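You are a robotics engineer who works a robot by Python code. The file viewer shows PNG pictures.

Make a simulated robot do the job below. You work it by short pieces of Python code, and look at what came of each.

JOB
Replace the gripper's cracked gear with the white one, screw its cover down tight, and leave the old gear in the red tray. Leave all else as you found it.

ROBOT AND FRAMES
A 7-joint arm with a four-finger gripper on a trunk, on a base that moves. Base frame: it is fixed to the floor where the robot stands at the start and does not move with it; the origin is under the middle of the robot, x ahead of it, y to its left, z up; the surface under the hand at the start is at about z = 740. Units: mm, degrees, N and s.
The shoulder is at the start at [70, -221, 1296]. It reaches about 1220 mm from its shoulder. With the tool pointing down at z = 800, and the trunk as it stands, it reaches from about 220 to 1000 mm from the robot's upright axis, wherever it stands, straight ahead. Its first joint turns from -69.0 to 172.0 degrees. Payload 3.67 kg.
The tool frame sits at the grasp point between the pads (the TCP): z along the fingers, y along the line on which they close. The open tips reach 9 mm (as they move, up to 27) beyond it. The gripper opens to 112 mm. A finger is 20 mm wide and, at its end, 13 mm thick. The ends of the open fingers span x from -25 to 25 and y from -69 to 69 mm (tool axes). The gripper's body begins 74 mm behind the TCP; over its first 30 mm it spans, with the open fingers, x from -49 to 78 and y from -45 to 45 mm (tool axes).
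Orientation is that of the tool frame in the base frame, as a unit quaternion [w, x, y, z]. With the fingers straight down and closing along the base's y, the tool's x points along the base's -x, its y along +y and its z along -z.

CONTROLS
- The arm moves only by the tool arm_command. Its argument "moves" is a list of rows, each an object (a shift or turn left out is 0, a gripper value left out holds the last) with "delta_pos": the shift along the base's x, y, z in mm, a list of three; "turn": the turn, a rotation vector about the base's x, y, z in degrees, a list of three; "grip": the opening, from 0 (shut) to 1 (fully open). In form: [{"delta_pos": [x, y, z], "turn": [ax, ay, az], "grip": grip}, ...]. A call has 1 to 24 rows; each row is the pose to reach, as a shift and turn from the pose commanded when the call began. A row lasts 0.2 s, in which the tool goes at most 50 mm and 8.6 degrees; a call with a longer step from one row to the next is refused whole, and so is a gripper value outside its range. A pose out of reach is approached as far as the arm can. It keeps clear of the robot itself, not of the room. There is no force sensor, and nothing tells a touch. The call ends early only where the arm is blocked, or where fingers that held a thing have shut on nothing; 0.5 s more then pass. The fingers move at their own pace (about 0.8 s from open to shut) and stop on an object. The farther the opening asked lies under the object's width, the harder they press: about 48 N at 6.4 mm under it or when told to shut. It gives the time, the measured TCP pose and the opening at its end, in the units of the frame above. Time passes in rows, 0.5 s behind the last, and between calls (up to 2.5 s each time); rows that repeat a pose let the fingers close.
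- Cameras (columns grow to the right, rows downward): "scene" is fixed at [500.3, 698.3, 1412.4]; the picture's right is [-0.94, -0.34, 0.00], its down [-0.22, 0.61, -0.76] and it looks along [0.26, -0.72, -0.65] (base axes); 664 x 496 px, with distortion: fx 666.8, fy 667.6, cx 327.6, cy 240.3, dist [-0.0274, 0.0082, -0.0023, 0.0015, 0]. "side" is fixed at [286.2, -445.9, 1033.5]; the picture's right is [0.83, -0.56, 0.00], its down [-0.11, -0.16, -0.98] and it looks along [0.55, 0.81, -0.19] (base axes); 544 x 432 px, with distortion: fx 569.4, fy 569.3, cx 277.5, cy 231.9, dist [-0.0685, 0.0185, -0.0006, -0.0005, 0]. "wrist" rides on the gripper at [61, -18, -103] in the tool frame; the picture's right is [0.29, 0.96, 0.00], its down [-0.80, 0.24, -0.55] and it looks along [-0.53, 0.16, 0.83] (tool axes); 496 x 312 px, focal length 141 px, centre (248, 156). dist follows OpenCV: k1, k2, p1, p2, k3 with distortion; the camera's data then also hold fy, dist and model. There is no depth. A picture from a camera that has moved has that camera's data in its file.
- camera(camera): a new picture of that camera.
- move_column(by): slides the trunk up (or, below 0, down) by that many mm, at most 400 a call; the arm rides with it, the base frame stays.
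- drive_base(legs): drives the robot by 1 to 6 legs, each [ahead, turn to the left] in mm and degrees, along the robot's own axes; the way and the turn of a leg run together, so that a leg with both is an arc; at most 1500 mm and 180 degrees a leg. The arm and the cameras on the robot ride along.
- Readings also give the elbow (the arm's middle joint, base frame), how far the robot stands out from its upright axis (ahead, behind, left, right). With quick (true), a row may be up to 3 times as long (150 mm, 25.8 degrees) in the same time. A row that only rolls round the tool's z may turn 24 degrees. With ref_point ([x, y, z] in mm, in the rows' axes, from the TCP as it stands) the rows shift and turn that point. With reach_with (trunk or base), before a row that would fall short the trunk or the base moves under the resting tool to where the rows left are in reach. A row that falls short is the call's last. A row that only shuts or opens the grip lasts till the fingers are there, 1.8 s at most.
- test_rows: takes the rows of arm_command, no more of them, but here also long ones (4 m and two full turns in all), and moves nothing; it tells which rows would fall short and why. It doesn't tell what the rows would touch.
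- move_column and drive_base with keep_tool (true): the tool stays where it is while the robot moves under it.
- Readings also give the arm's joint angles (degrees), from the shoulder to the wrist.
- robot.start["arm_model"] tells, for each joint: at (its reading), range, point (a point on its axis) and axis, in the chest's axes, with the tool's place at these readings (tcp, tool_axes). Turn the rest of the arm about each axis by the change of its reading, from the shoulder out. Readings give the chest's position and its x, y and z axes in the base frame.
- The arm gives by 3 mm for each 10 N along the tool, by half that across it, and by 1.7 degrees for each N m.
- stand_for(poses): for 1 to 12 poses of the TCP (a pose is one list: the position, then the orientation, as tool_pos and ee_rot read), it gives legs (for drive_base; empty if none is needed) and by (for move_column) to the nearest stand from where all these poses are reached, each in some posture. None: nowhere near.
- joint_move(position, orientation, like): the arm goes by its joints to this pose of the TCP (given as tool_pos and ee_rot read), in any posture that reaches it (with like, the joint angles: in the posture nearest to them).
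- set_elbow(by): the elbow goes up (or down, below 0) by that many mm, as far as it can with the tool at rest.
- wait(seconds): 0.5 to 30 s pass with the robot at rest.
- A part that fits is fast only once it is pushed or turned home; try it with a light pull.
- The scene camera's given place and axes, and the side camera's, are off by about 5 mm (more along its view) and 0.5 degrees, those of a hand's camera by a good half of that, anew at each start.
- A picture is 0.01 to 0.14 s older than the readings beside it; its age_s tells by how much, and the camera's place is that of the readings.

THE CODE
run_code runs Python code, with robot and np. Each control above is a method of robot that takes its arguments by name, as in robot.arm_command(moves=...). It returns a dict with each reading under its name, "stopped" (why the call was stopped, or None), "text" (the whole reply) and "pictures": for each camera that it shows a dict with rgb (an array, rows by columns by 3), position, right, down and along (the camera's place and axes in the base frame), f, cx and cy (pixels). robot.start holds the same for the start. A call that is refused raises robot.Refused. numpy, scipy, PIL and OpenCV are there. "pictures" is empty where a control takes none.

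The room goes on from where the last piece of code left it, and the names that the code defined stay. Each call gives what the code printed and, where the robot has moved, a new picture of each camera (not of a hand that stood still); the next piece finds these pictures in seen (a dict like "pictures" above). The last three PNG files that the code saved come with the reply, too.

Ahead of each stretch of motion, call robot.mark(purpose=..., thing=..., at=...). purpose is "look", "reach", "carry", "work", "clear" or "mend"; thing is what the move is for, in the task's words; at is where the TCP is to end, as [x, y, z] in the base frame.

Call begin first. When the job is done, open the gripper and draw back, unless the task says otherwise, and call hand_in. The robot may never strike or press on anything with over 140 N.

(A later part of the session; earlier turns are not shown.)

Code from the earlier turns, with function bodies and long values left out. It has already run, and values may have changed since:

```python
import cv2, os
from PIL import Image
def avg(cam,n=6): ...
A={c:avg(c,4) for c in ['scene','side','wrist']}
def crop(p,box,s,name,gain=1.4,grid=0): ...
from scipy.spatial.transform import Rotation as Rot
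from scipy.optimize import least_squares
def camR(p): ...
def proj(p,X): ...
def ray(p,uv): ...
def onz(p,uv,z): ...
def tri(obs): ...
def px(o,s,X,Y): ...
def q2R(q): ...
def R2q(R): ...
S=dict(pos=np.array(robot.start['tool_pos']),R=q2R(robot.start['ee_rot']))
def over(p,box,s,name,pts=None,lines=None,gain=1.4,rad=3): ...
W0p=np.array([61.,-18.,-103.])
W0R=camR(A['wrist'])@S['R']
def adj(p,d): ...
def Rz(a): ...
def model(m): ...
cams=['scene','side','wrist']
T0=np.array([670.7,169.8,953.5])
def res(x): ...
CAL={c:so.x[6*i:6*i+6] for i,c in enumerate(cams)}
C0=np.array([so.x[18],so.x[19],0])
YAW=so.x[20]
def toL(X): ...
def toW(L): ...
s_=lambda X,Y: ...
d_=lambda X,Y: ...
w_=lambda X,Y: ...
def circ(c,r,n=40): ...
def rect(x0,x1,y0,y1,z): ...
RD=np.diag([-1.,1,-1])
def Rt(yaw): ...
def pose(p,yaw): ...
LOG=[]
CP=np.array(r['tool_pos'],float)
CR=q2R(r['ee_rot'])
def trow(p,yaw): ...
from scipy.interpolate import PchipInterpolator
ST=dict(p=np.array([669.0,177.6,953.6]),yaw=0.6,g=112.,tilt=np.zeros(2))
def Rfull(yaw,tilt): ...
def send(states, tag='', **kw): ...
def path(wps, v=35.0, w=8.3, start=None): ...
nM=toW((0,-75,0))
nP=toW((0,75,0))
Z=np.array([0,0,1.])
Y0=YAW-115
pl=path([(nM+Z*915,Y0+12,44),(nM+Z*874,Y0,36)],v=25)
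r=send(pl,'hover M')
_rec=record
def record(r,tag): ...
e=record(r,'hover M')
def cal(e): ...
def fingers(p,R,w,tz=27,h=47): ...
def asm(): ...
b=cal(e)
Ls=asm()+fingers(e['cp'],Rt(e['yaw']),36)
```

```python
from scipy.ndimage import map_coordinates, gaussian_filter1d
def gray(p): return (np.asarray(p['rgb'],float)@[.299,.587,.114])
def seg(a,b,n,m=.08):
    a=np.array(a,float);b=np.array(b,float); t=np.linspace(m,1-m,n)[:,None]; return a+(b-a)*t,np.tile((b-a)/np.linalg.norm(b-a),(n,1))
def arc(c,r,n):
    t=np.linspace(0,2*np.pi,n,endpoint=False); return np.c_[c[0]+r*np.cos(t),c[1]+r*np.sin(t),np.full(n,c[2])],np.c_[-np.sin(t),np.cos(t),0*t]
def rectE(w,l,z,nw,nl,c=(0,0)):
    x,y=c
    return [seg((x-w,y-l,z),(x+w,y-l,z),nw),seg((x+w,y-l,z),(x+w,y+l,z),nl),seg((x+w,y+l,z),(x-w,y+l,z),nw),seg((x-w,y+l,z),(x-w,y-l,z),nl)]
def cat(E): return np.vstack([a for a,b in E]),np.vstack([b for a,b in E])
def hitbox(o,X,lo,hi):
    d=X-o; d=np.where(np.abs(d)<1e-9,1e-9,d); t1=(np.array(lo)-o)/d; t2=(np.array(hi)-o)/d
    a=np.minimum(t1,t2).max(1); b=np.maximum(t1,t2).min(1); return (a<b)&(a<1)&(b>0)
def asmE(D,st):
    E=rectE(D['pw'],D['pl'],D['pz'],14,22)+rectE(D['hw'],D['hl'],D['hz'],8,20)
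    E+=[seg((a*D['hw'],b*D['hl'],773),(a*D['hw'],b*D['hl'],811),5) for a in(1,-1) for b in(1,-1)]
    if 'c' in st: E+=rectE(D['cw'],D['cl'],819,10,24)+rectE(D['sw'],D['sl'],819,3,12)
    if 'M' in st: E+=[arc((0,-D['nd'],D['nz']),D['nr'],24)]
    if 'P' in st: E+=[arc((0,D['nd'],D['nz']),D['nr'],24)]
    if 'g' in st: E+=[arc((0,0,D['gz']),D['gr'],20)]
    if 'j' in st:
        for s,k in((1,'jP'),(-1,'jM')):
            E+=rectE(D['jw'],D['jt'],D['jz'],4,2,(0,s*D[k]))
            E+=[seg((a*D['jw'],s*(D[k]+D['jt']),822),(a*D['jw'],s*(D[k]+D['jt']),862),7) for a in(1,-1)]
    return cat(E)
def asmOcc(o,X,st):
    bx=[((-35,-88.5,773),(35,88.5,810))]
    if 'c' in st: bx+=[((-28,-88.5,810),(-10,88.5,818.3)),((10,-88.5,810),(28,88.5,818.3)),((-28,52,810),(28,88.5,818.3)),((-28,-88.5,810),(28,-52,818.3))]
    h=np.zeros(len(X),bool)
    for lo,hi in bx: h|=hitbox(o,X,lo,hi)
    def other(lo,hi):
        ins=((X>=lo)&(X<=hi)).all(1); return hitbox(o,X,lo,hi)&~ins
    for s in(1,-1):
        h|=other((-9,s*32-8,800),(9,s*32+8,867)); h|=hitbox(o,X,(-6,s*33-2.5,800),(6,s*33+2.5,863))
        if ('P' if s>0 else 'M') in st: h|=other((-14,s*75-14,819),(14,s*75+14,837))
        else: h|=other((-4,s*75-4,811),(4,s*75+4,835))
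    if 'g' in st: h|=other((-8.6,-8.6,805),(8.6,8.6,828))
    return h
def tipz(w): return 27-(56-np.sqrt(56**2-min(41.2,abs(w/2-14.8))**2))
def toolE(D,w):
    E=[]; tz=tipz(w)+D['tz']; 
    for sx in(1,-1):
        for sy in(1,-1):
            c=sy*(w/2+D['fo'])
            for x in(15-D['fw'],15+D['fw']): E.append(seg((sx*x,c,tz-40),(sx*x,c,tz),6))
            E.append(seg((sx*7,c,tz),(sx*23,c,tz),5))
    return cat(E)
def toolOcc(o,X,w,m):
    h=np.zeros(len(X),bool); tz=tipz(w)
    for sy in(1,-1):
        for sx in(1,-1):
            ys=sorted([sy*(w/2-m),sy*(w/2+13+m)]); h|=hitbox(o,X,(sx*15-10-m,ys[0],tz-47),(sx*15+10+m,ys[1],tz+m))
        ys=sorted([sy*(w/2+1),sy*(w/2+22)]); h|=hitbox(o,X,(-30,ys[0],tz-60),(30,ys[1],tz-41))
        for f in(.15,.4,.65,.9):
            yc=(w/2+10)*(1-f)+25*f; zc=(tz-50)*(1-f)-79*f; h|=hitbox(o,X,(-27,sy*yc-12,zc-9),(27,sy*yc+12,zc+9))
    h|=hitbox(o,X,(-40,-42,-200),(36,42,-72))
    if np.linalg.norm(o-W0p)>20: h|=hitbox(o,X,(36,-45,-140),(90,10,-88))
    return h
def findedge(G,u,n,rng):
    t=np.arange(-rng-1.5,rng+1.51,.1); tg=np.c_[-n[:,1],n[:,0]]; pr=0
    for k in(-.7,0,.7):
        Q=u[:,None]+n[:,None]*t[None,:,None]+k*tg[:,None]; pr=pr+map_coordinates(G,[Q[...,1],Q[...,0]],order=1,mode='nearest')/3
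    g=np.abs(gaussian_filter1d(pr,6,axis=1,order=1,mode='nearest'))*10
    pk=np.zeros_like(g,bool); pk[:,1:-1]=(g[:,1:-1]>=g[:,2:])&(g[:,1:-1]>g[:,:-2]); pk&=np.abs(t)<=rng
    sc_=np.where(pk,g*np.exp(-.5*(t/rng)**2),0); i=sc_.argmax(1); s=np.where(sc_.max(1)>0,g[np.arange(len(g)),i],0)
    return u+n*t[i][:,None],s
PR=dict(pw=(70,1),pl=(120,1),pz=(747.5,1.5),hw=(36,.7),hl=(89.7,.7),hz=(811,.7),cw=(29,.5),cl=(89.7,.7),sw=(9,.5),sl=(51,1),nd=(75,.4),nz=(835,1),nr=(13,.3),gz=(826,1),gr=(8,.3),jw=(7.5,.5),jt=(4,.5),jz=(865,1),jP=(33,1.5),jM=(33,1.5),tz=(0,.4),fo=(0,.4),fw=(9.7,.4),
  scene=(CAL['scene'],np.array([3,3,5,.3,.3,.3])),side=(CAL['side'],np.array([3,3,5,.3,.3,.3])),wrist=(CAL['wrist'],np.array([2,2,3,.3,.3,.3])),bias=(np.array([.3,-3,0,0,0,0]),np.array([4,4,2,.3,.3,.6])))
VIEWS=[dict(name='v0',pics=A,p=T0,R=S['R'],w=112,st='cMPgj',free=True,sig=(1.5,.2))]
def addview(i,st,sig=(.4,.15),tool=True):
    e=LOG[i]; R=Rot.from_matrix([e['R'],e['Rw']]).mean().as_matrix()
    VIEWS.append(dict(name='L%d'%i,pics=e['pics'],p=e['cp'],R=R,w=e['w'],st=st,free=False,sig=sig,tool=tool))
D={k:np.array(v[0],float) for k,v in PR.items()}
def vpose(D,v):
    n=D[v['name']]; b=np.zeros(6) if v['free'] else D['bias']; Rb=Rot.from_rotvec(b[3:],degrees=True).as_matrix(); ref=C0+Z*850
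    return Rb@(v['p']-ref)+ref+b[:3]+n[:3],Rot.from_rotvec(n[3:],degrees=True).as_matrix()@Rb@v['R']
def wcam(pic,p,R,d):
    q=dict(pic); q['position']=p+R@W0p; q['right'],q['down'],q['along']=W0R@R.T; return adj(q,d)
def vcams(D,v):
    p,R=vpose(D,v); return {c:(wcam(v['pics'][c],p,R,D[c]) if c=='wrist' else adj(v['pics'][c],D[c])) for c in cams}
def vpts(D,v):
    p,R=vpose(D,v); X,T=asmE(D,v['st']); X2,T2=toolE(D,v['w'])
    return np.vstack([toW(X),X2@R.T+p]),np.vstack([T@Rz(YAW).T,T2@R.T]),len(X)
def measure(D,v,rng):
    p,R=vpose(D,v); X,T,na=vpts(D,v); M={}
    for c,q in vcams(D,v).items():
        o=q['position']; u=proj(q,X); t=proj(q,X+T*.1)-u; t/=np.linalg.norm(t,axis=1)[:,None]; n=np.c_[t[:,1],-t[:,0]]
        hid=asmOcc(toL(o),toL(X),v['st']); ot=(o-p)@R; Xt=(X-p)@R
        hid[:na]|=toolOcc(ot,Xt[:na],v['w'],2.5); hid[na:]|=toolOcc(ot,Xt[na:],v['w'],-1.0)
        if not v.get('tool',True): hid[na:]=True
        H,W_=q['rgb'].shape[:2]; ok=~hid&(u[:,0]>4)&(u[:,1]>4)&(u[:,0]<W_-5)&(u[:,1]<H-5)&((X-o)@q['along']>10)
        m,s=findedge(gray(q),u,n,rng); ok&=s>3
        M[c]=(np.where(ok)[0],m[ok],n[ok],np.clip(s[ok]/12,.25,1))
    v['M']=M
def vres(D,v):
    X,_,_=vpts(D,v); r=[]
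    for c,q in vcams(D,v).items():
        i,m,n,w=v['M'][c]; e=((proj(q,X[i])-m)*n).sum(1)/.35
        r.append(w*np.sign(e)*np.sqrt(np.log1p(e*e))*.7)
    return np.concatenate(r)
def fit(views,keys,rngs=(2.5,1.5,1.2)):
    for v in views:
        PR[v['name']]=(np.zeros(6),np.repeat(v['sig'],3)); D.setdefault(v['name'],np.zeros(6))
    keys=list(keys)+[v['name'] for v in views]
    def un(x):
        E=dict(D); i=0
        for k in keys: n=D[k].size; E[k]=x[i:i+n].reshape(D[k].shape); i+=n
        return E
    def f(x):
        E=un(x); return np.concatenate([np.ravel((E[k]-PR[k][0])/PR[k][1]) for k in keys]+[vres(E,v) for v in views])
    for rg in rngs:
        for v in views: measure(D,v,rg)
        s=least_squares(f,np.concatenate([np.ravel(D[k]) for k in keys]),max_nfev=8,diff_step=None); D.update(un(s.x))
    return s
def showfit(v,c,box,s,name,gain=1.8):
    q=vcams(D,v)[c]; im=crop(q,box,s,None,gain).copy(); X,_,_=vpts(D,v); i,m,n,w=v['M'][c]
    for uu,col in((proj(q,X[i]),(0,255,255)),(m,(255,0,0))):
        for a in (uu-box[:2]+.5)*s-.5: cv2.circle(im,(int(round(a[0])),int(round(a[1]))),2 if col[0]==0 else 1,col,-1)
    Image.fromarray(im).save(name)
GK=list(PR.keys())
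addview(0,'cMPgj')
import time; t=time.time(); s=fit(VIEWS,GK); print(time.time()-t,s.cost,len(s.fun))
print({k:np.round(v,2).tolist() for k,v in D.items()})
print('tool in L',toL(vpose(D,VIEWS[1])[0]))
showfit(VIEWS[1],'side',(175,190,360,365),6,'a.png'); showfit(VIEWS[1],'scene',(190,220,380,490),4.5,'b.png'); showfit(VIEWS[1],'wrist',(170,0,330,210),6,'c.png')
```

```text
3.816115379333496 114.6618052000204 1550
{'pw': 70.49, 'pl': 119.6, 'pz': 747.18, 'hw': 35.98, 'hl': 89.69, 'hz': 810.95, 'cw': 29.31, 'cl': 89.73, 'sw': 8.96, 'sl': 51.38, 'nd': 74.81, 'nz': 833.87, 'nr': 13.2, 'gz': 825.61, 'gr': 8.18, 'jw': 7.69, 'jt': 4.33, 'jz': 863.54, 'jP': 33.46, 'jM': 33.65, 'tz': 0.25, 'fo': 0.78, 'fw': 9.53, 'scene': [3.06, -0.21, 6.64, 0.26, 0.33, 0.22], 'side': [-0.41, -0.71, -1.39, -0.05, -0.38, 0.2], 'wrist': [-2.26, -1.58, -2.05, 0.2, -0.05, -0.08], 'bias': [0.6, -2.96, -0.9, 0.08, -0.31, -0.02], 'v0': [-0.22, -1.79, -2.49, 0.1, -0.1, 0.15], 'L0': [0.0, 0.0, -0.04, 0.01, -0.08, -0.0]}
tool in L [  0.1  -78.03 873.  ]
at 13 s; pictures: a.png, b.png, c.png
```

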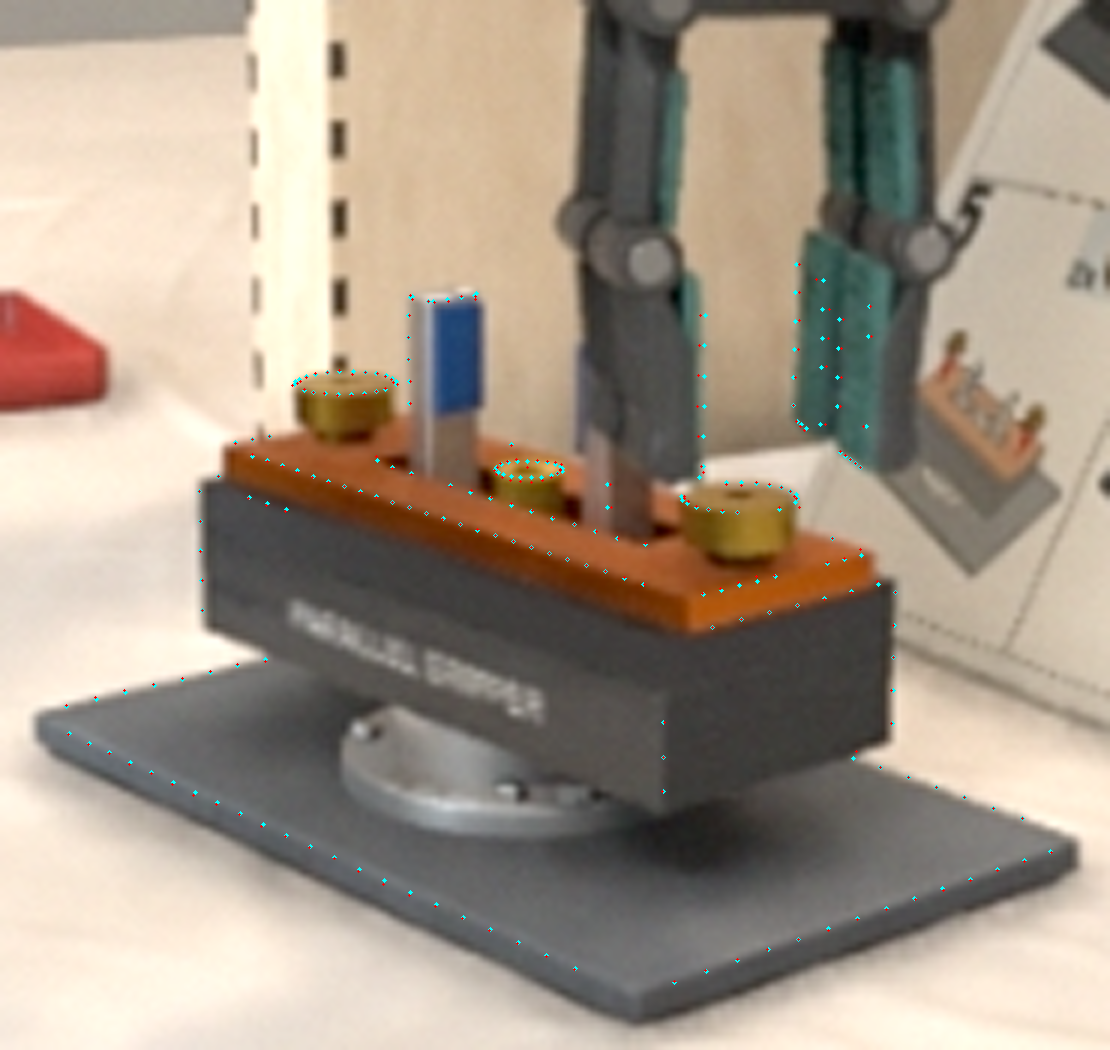

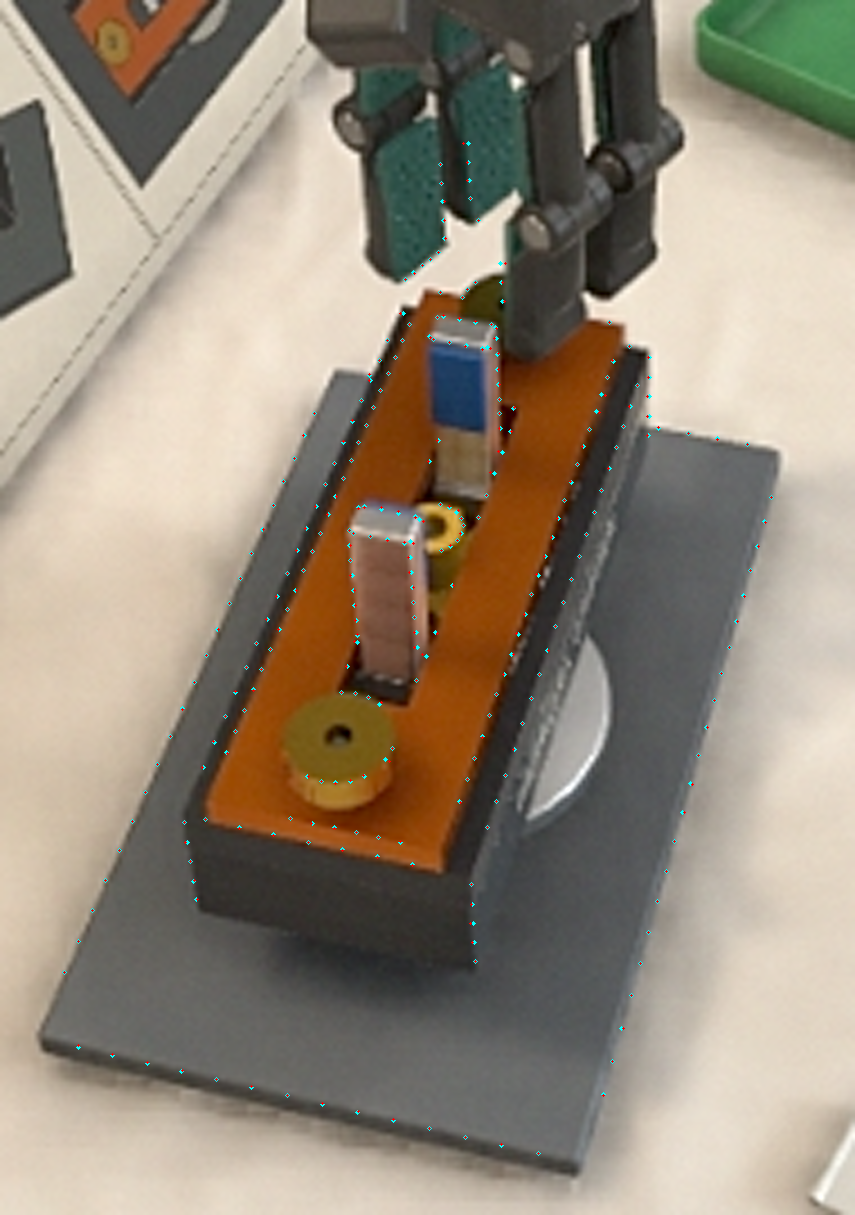

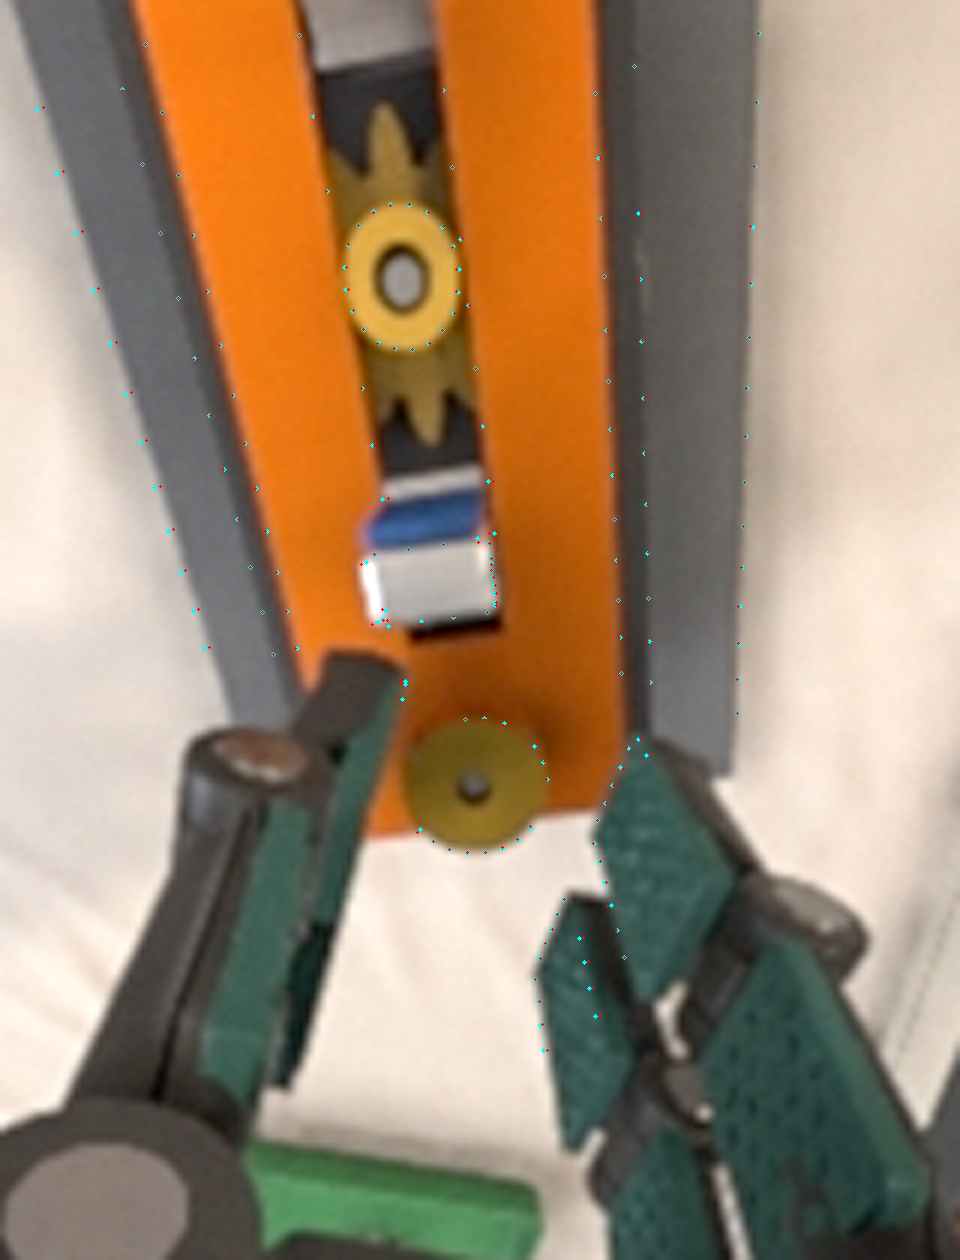

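```python
BIAS=np.array([0.45,-3.0,-1.0])
def cmd(x,y,z): return toW((x,y,z))-BIAS
ST['tilt']=np.array([.18,.35]); t0=np.zeros(2)
gM=cmd(0,-74.9,850)
r=send([(gM+Z*15,Y0,35,t0),(gM+Z*4,Y0,35,t0),(gM,Y0,35,t0),(gM,Y0,16,t0)],'grasp M')
addview(1,'cMPgj'); s=fit(VIEWS[-1:],[]); print('tool in L',toL(vpose(D,VIEWS[-1])[0]),D['L1'])
v=VIEWS[-1]
showfit(v,'side',(240,200,350,320),8,'a.png'); showfit(v,'scene',(255,225,355,345),8,'b.png'); showfit(v,'wrist',(170,60,330,210),6,'c.png')
```

```text
[1] grasp M t=14.9 stop=None cmd=[733.14 158.79 851.  ] yaw=-108.4 dpos=[-1.24  0.41 -0.4 ] drot=[-0.25 -0.04 -0.04] w=23.3 j=[127.3, 27.3, -25.2, 116.6, 37.9, -7.7, 95.2] trunk=[-743.0, 97.0]
     by cam: dpos=[-0.52 -0.51 -0.13] drot=[-0.15 -0.   -0.14]
tool in L [  0.07 -74.42 849.71] [-0.11  0.45 -0.34 -0.08 -0.04  0.  ]
at 15 s; pictures: scene, wrist, side, a.png, b.png, c.png
```

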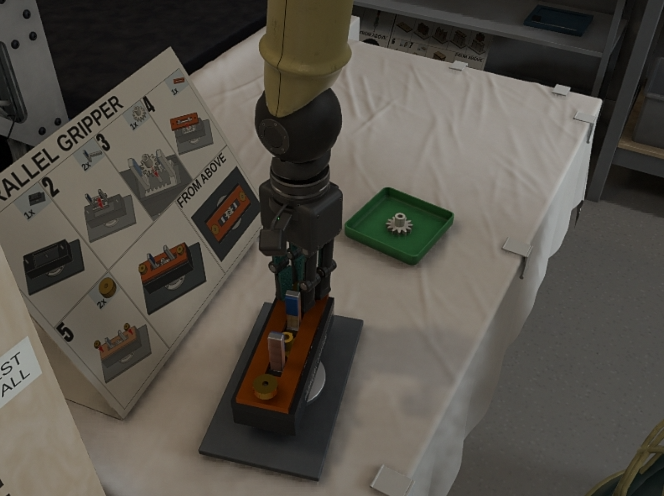

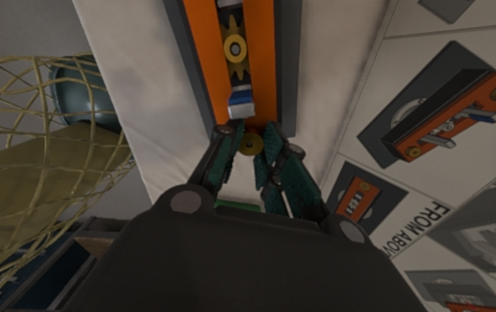

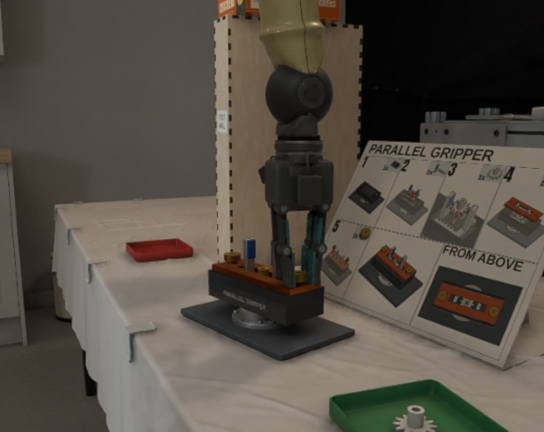

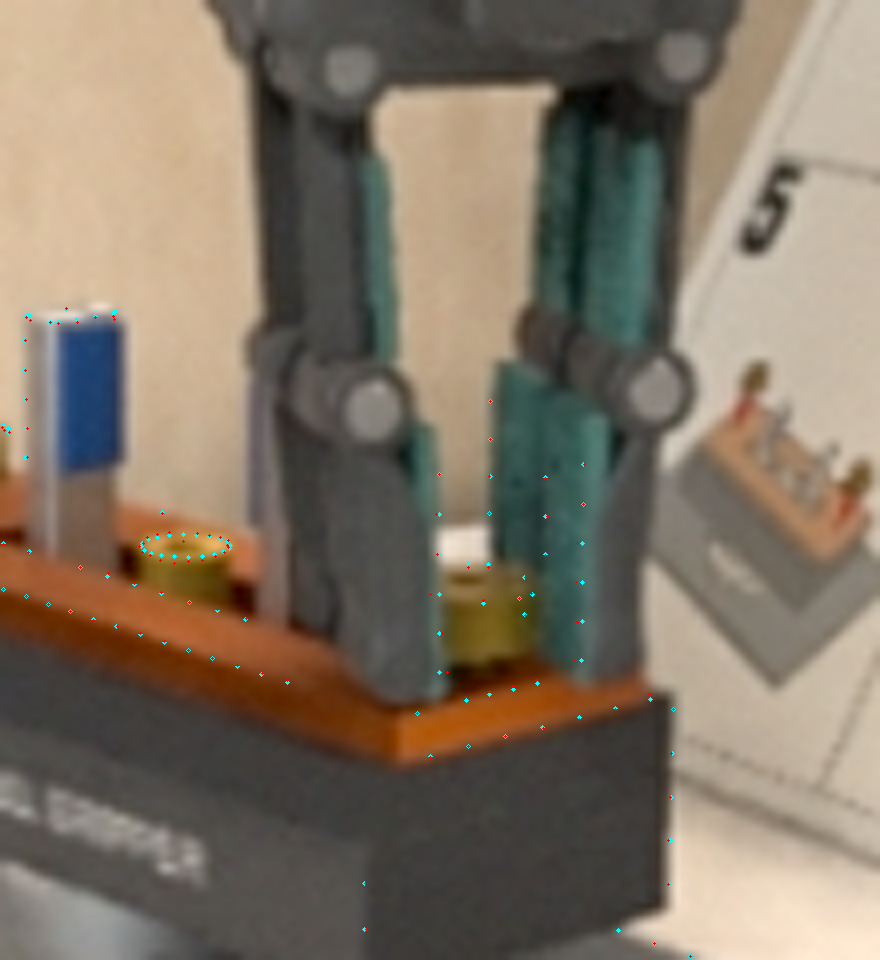

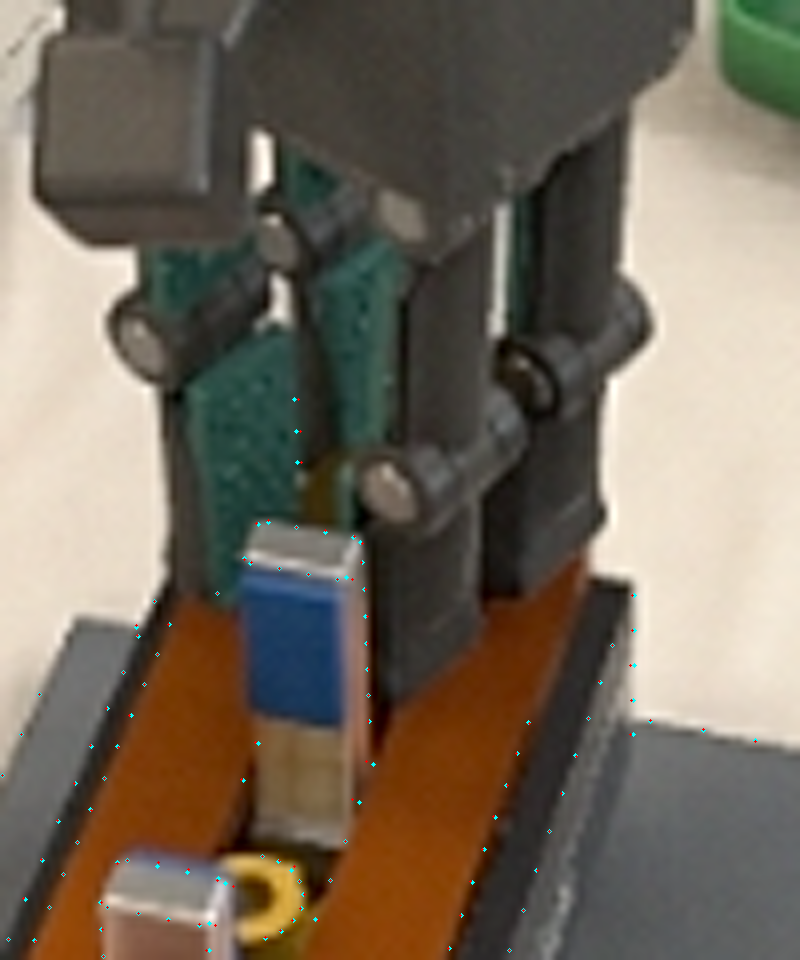

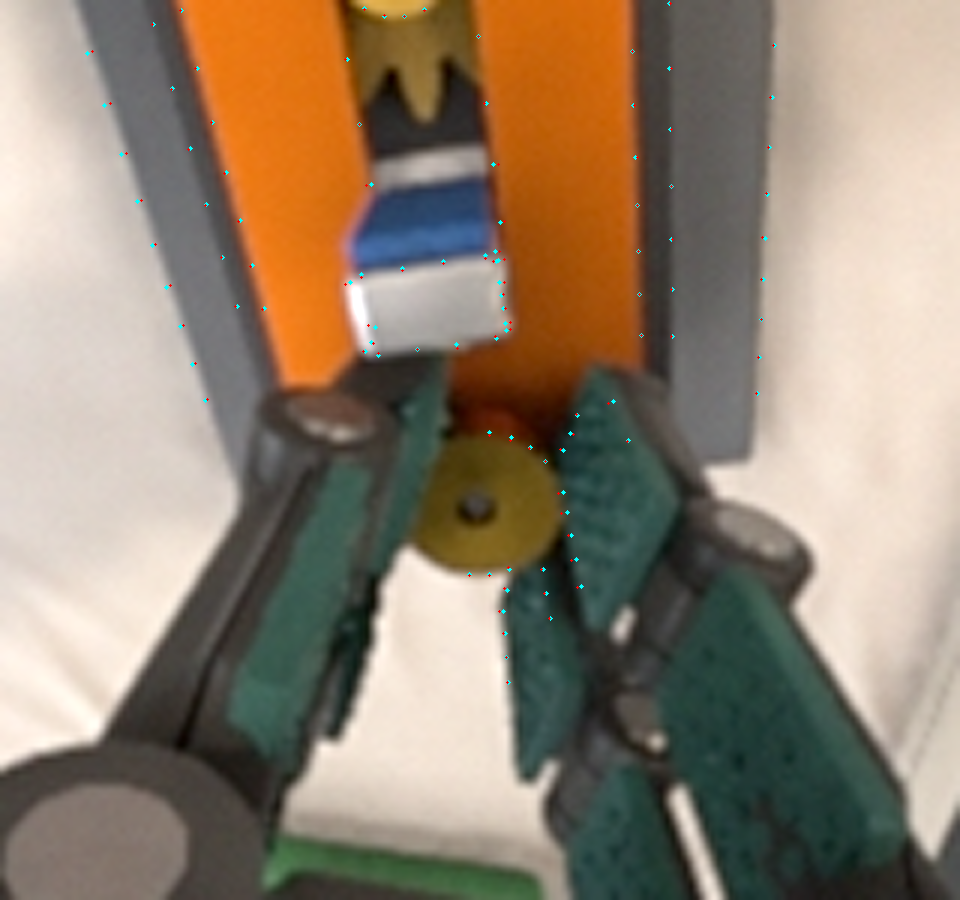

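```python
def roll(da,dz=0,g=None,w=20,start=None):
    p0,y0,g0=start or (ST['p'],ST['yaw'],ST['g']); g=g0 if g is None else g
    return path([(p0+Z*dz,y0+da,g)],w=w,start=(p0,y0,g0))
def check(st,keys=(),tool=True):
    addview(len(LOG)-1,st,sig=(.7,.2),tool=tool); v=VIEWS[-1]; old={k:D[k].copy() for k in keys}; s=fit([v],keys)
    p,R=vpose(D,v); print('tool in L',toL(p),'dev',D[v['name']],'cost/n',round(s.cost/len(s.fun),3),{k:np.round(D[k],2).tolist() for k in keys}); D.update(old); return v
robot.mark(purpose='work',thing="the cover's first thumb nut",at=list(gM))
try:
    r=send(roll(115,0.5,w=16),'unscrew M')
except robot.Refused as ex:
    print('refused',ex); r=send(roll(115,0,w=16),'unscrew M')
v=check('cPgj',['jP','jM'])
showfit(v,'side',(240,200,350,320),8,'a.png'); showfit(v,'wrist',(170,60,360,210),6,'c.png')
```

```text
[2] unscrew M t=17.2 stop=None cmd=[733.14 158.79 851.5 ] yaw=6.6 dpos=[-1.34  0.21 -1.  ] drot=[ 0.13 -0.22  0.21] w=22.5 j=[130.6, 33.5, -22.2, 116.8, -23.7, -6.5, 37.9] trunk=[-743.0, 97.0]
     by cam: dpos=[-0.9  -1.68 -0.42] drot=[-0.02 -0.18  0.09]
tool in L [ -0.55 -75.2  848.83] dev [-0.63 -0.39 -1.71 -0.1   0.73  0.06] cost/n 0.082 {'jP': 33.78, 'jM': 33.67}
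at 17 s; pictures: scene, wrist, side, a.png, c.png
```

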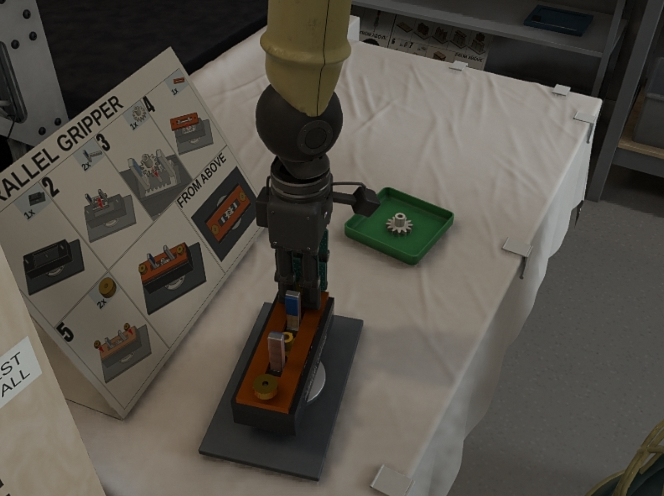

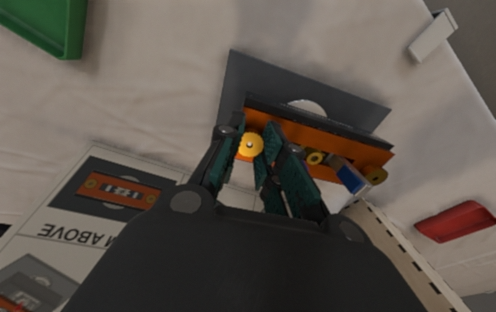

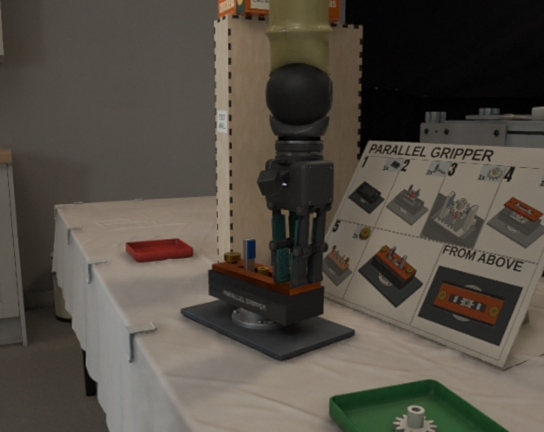

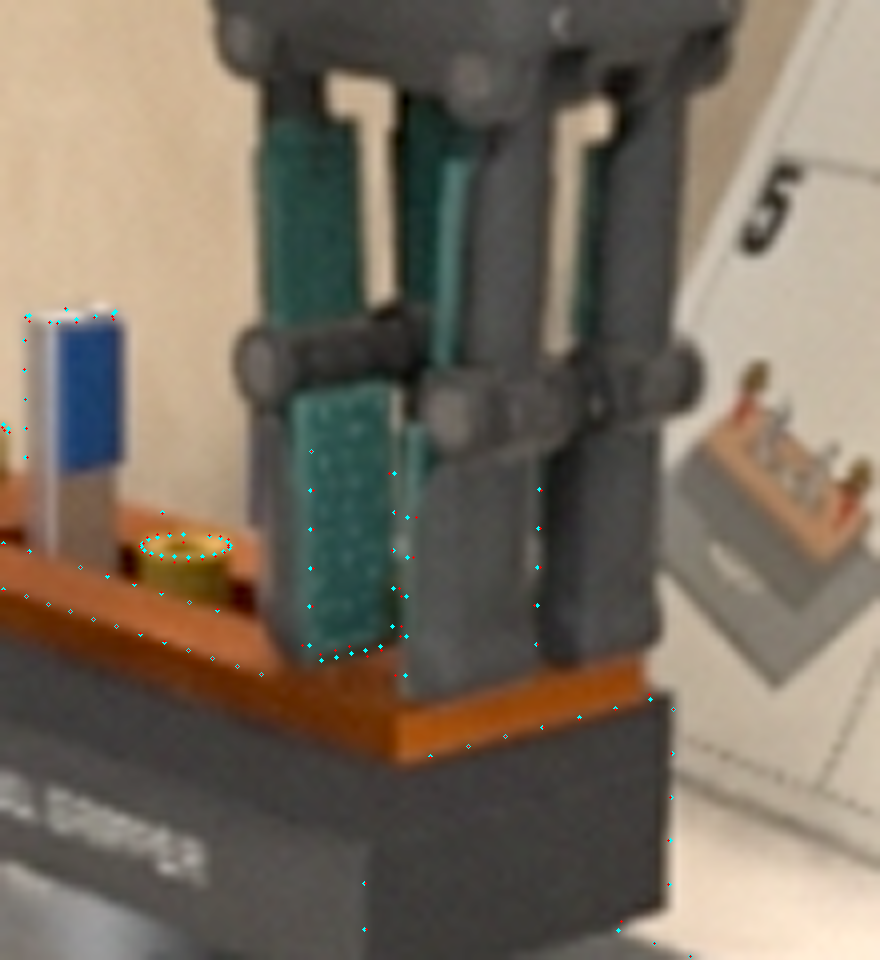

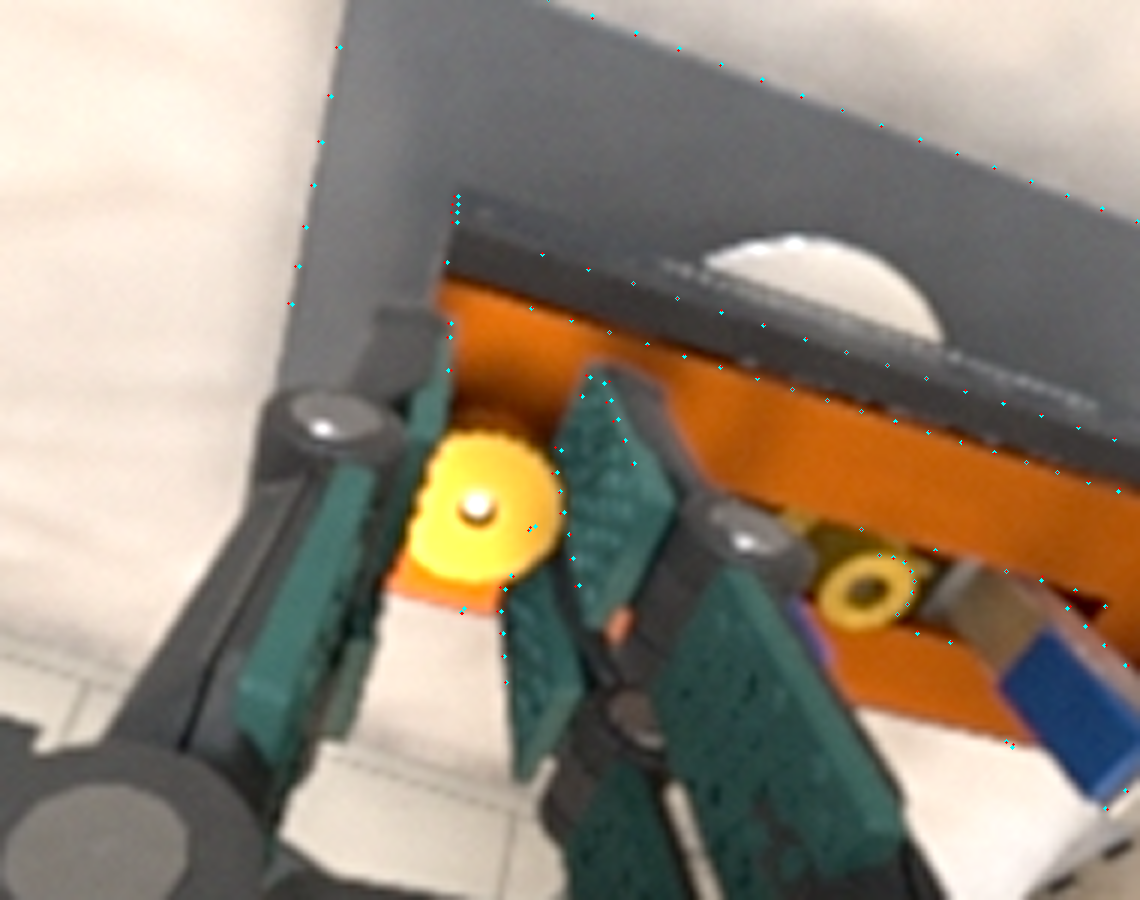

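```python
print([l for l in r['text'].split('\n') if 'allow' in l])
r=send(roll(245,1.3,w=20),'unscrew M'); print([l for l in r['text'].split('\n') if 'allow' in l or 'elbow' in l])
v=check('cPgj',['jP','jM'])
s=fit(VIEWS,GK,(1.5,1.2)); print({k:np.round(v,2).tolist() for k,v in D.items()})
for v in VIEWS: print(v['name'],toL(vpose(D,v)[0]))
showfit(v,'side',(240,200,350,320),8,'a.png'); showfit(v,'wrist',(170,60,330,210),6,'c.png')
```

```text
["joints allow a turn about the tool's z of: [220.0, -260.0]"]
[3] unscrew M t=20.3 stop=None cmd=[733.14 158.79 852.8 ] yaw=251.6 dpos=[-1.34  0.31 -1.7 ] drot=[ 0.11 -0.35  0.15] w=22.4 j=[141.2, 57.8, -11.8, 116.9, -87.4, -31.3, -156.8] trunk=[-743.0, 97.0]
     by cam: dpos=[-1.18  0.23 -1.2 ] drot=[-0.01 -0.43  0.01]
['elbow: [712.5, -96.0, 1486.4]', "joints allow a turn about the tool's z of: [360.0, -10.0]"]
tool in L [ -0.13 -74.54 850.8 ] dev [-0.28  0.32 -1.05 -0.17  0.08 -0.19] cost/n 0.072 {'jP': 33.5, 'jM': 33.75}
{'pw': 70.43, 'pl': 119.58, 'pz': 747.04, 'hw': 35.98, 'hl': 89.72, 'hz': 810.91, 'cw': 29.33, 'cl': 89.68, 'sw': 9.01, 'sl': 51.38, 'nd': 74.72, 'nz': 833.78, 'nr': 13.17, 'gz': 825.5, 'gr': 8.18, 'jw': 7.77, 'jt': 4.28, 'jz': 863.42, 'jP': 33.47, 'jM': 33.76, 'tz': 0.25, 'fo': 0.6, 'fw': 9.39, 'scene': [3.19, -0.91, 6.87, 0.32, 0.34, 0.23], 'side': [-0.06, -1.28, -1.97, -0.01, -0.36, 0.18], 'wrist': [-2.45, -1.48, -1.68, 0.01, -0.19, -0.18], 'bias': [0.45, -2.89, -1.4, -0.05, 0.04, -0.01], 'v0': [-0.13, -1.9, -2.35, 0.04, -0.33, 0.12], 'L0': [0.12, -0.25, 0.5, 0.04, -0.09, 0.05], 'L1': [-0.0, 0.27, 0.12, -0.01, -0.09, 0.01], 'L2': [-0.22, -0.23, -1.45, -0.01, 0.33, 0.04], 'L3': [-0.12, 0.17, -0.64, -0.12, 0.0, -0.15]}
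v0 [-61.22 -55.67 951.15]
L0 [  0.22 -78.17 873.16]
L1 [  0.04 -74.52 849.78]
L2 [ -0.24 -75.   848.71]
L3 [ -0.1  -74.61 850.81]
at 20 s; pictures: scene, wrist, side, a.png, c.png
```

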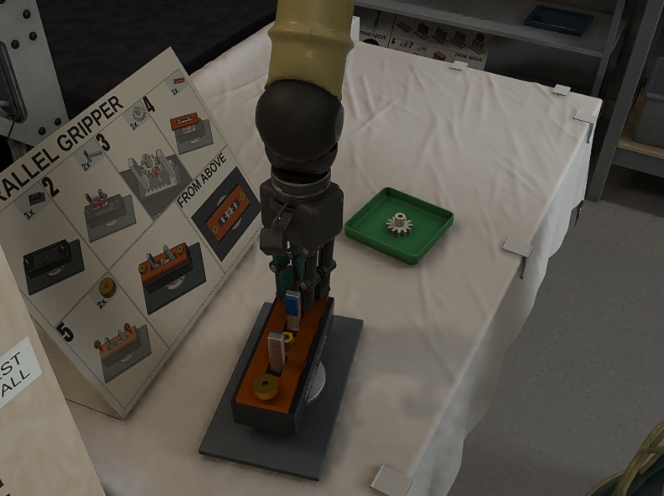

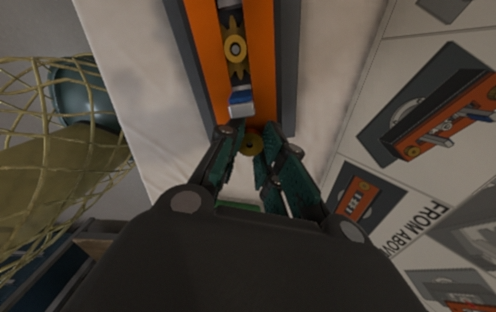

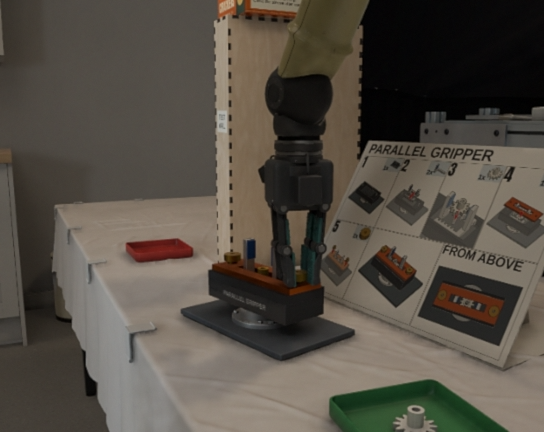

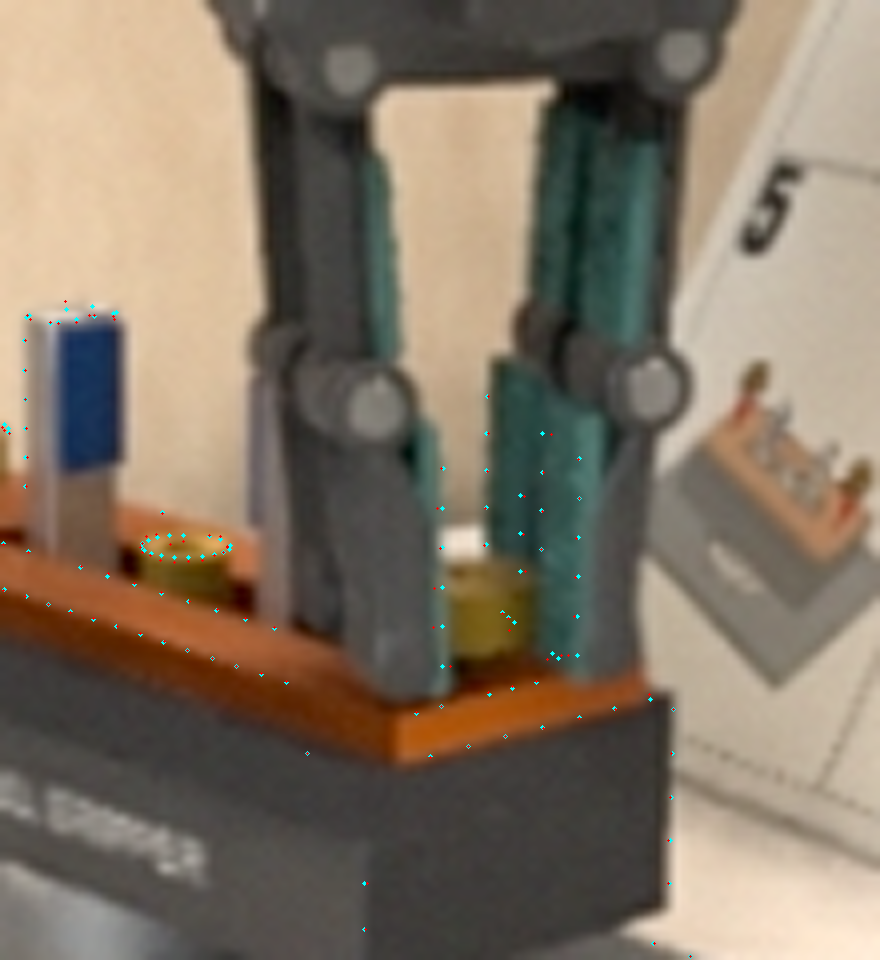

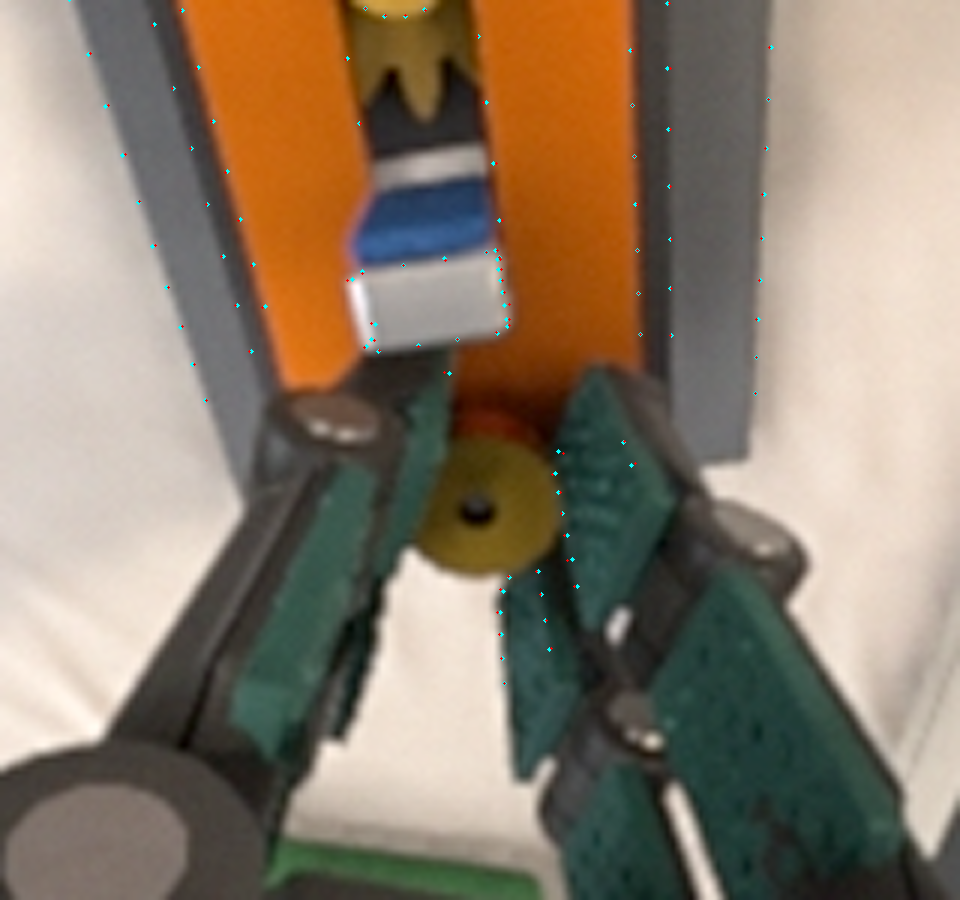

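```python
def shift(i,j,c,box):
    a=gray(LOG[i]['pics'][c]).astype(np.float32); b=gray(LOG[j]['pics'][c]).astype(np.float32); x0,y0,x1,y1=box
    T=a[y0:y1,x0:x1]; m=14; X0,Y0_=max(0,x0-m),max(0,y0-m); rr=cv2.matchTemplate(b[Y0_:y1+m,X0:x1+m],T,cv2.TM_CCOEFF_NORMED); _,mx,_,l=cv2.minMaxLoc(rr)
    M=np.array([[1,0,X0+l[0]],[0,1,Y0_+l[1]]],np.float32)
    try: cc,M=cv2.findTransformECC(T,b,M,cv2.MOTION_TRANSLATION,(3,50,1e-5),None,1)
    except Exception: cc=-mx
    return np.array([M[0,2]-x0,M[1,2]-y0]),round(cc,3)
def pair(idx,c,box,s,name,gain=1.8):
    Image.fromarray(np.hstack([crop(LOG[i]['pics'][c],box,s,None,gain) for i in idx])).save(name)
r=send([(ST['p']+Z*3,ST['yaw'],16)],'pull M')
print('hand',shift(-2,-1,'side',(275,165,335,215)),'stand',shift(-2,-1,'side',(280,295,360,365)))
pair([1,-2,-1],'side',(275,255,325,305),8,'a.png'); pair([1,-2,-1],'wrist',(225,115,280,170),8,'b.png')
```

```text
[4] pull M t=20.6 stop=None cmd=[733.14 158.79 855.8 ] yaw=251.6 dpos=[-1.34  0.31 -4.7 ] drot=[ 0.11 -0.35  0.15] w=22.4 j=[141.3, 57.7, -11.9, 117.0, -87.4, -31.2, -156.7] trunk=[-743.0, 97.0]
     by cam: dpos=[-1.17  0.31 -4.19] drot=[-0.02 -0.43 -0.08]
hand (array([-0.01,  0.01], dtype=float32), 0.998) stand (array([ 0., -0.], dtype=float32), 1.0)
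at 21 s; pictures: scene, wrist, side, a.png, b.png
```

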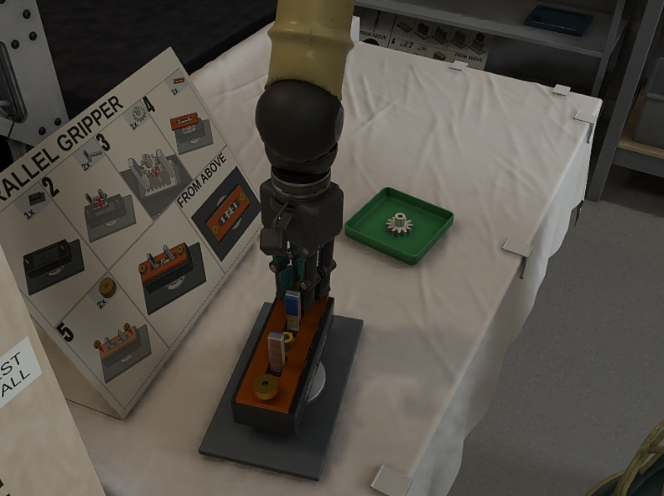

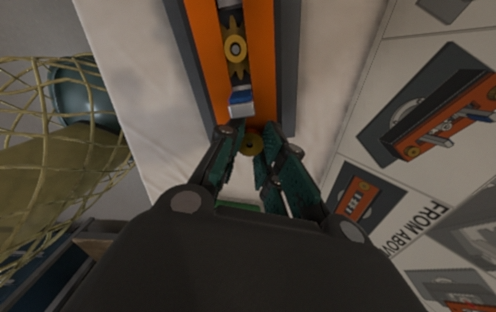

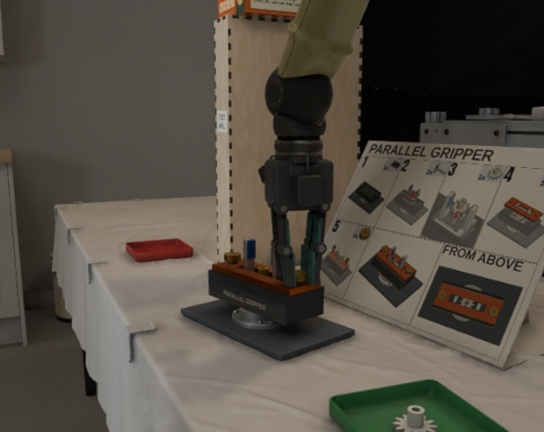

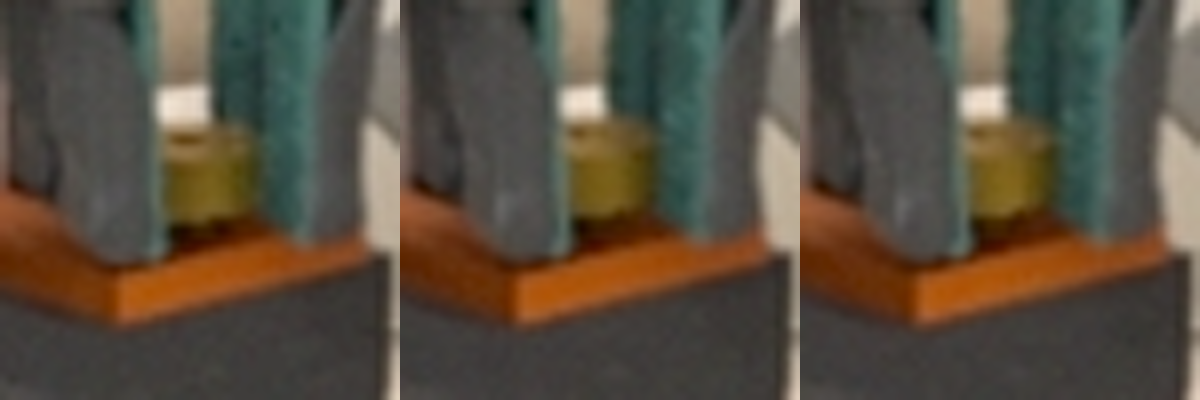

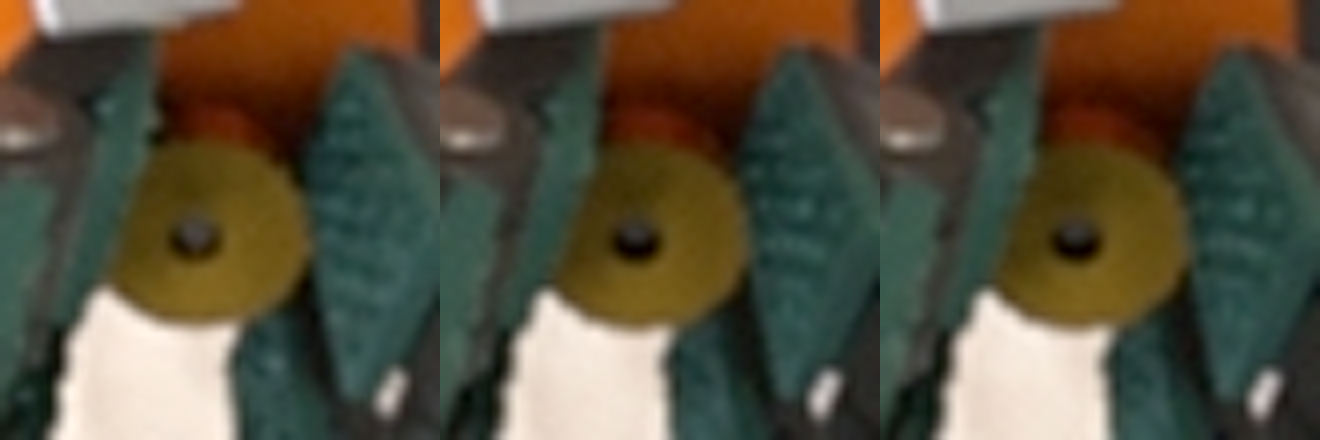

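```python
def rewind(g0,sy,zg,yaw1):
    # let go, lift just over the nut and away from the jaw, roll, come back and grip
    out=Rz(YAW)@np.array([0,7.*sy,0]); p=np.r_[g0[:2],zg]; y0=ST['yaw']; sg=np.sign(yaw1-y0); up=p+Z*17
    L=[(ST['p'],y0,31),(p+Z*13,y0+sg*2,31),(up+out*.8,y0+sg*9,31)]
    a,b=y0+sg*9,yaw1-sg*20; n=int(np.ceil(abs(b-a)/23.5))
    L+=[(up+out,a+(b-a)*(i+1)/n,31) for i in range(n)]
    L+=[(up+out*.2,yaw1-sg*6,32),(p+Z*12,yaw1,32),(p+Z*3,yaw1,32),(p,yaw1,32),(p,yaw1,16)]
    return L
r=send(rewind(gM,-1,852.3,YAW-205),'regrip M'); print([l for l in r['text'].split('\n') if 'allow' in l or 'elbow' in l])
v=check('cPgj',['jP','jM'])
```

```text
Traceback (most recent call last):
  File "code17", line 10, in <module>
    r=send(rewind(gM,-1,852.3,YAW-205),'regrip M'); print([l for l in r['text'].split('\n') if 'allow' in l or 'elbow' in l])
  File "code10", line 22, in send
    r=robot.arm_command(moves=rows,**kw)
Refused: row 22 steps farther than a row can; nothing moved
at 21 s; pictures: scene, wrist, side
```

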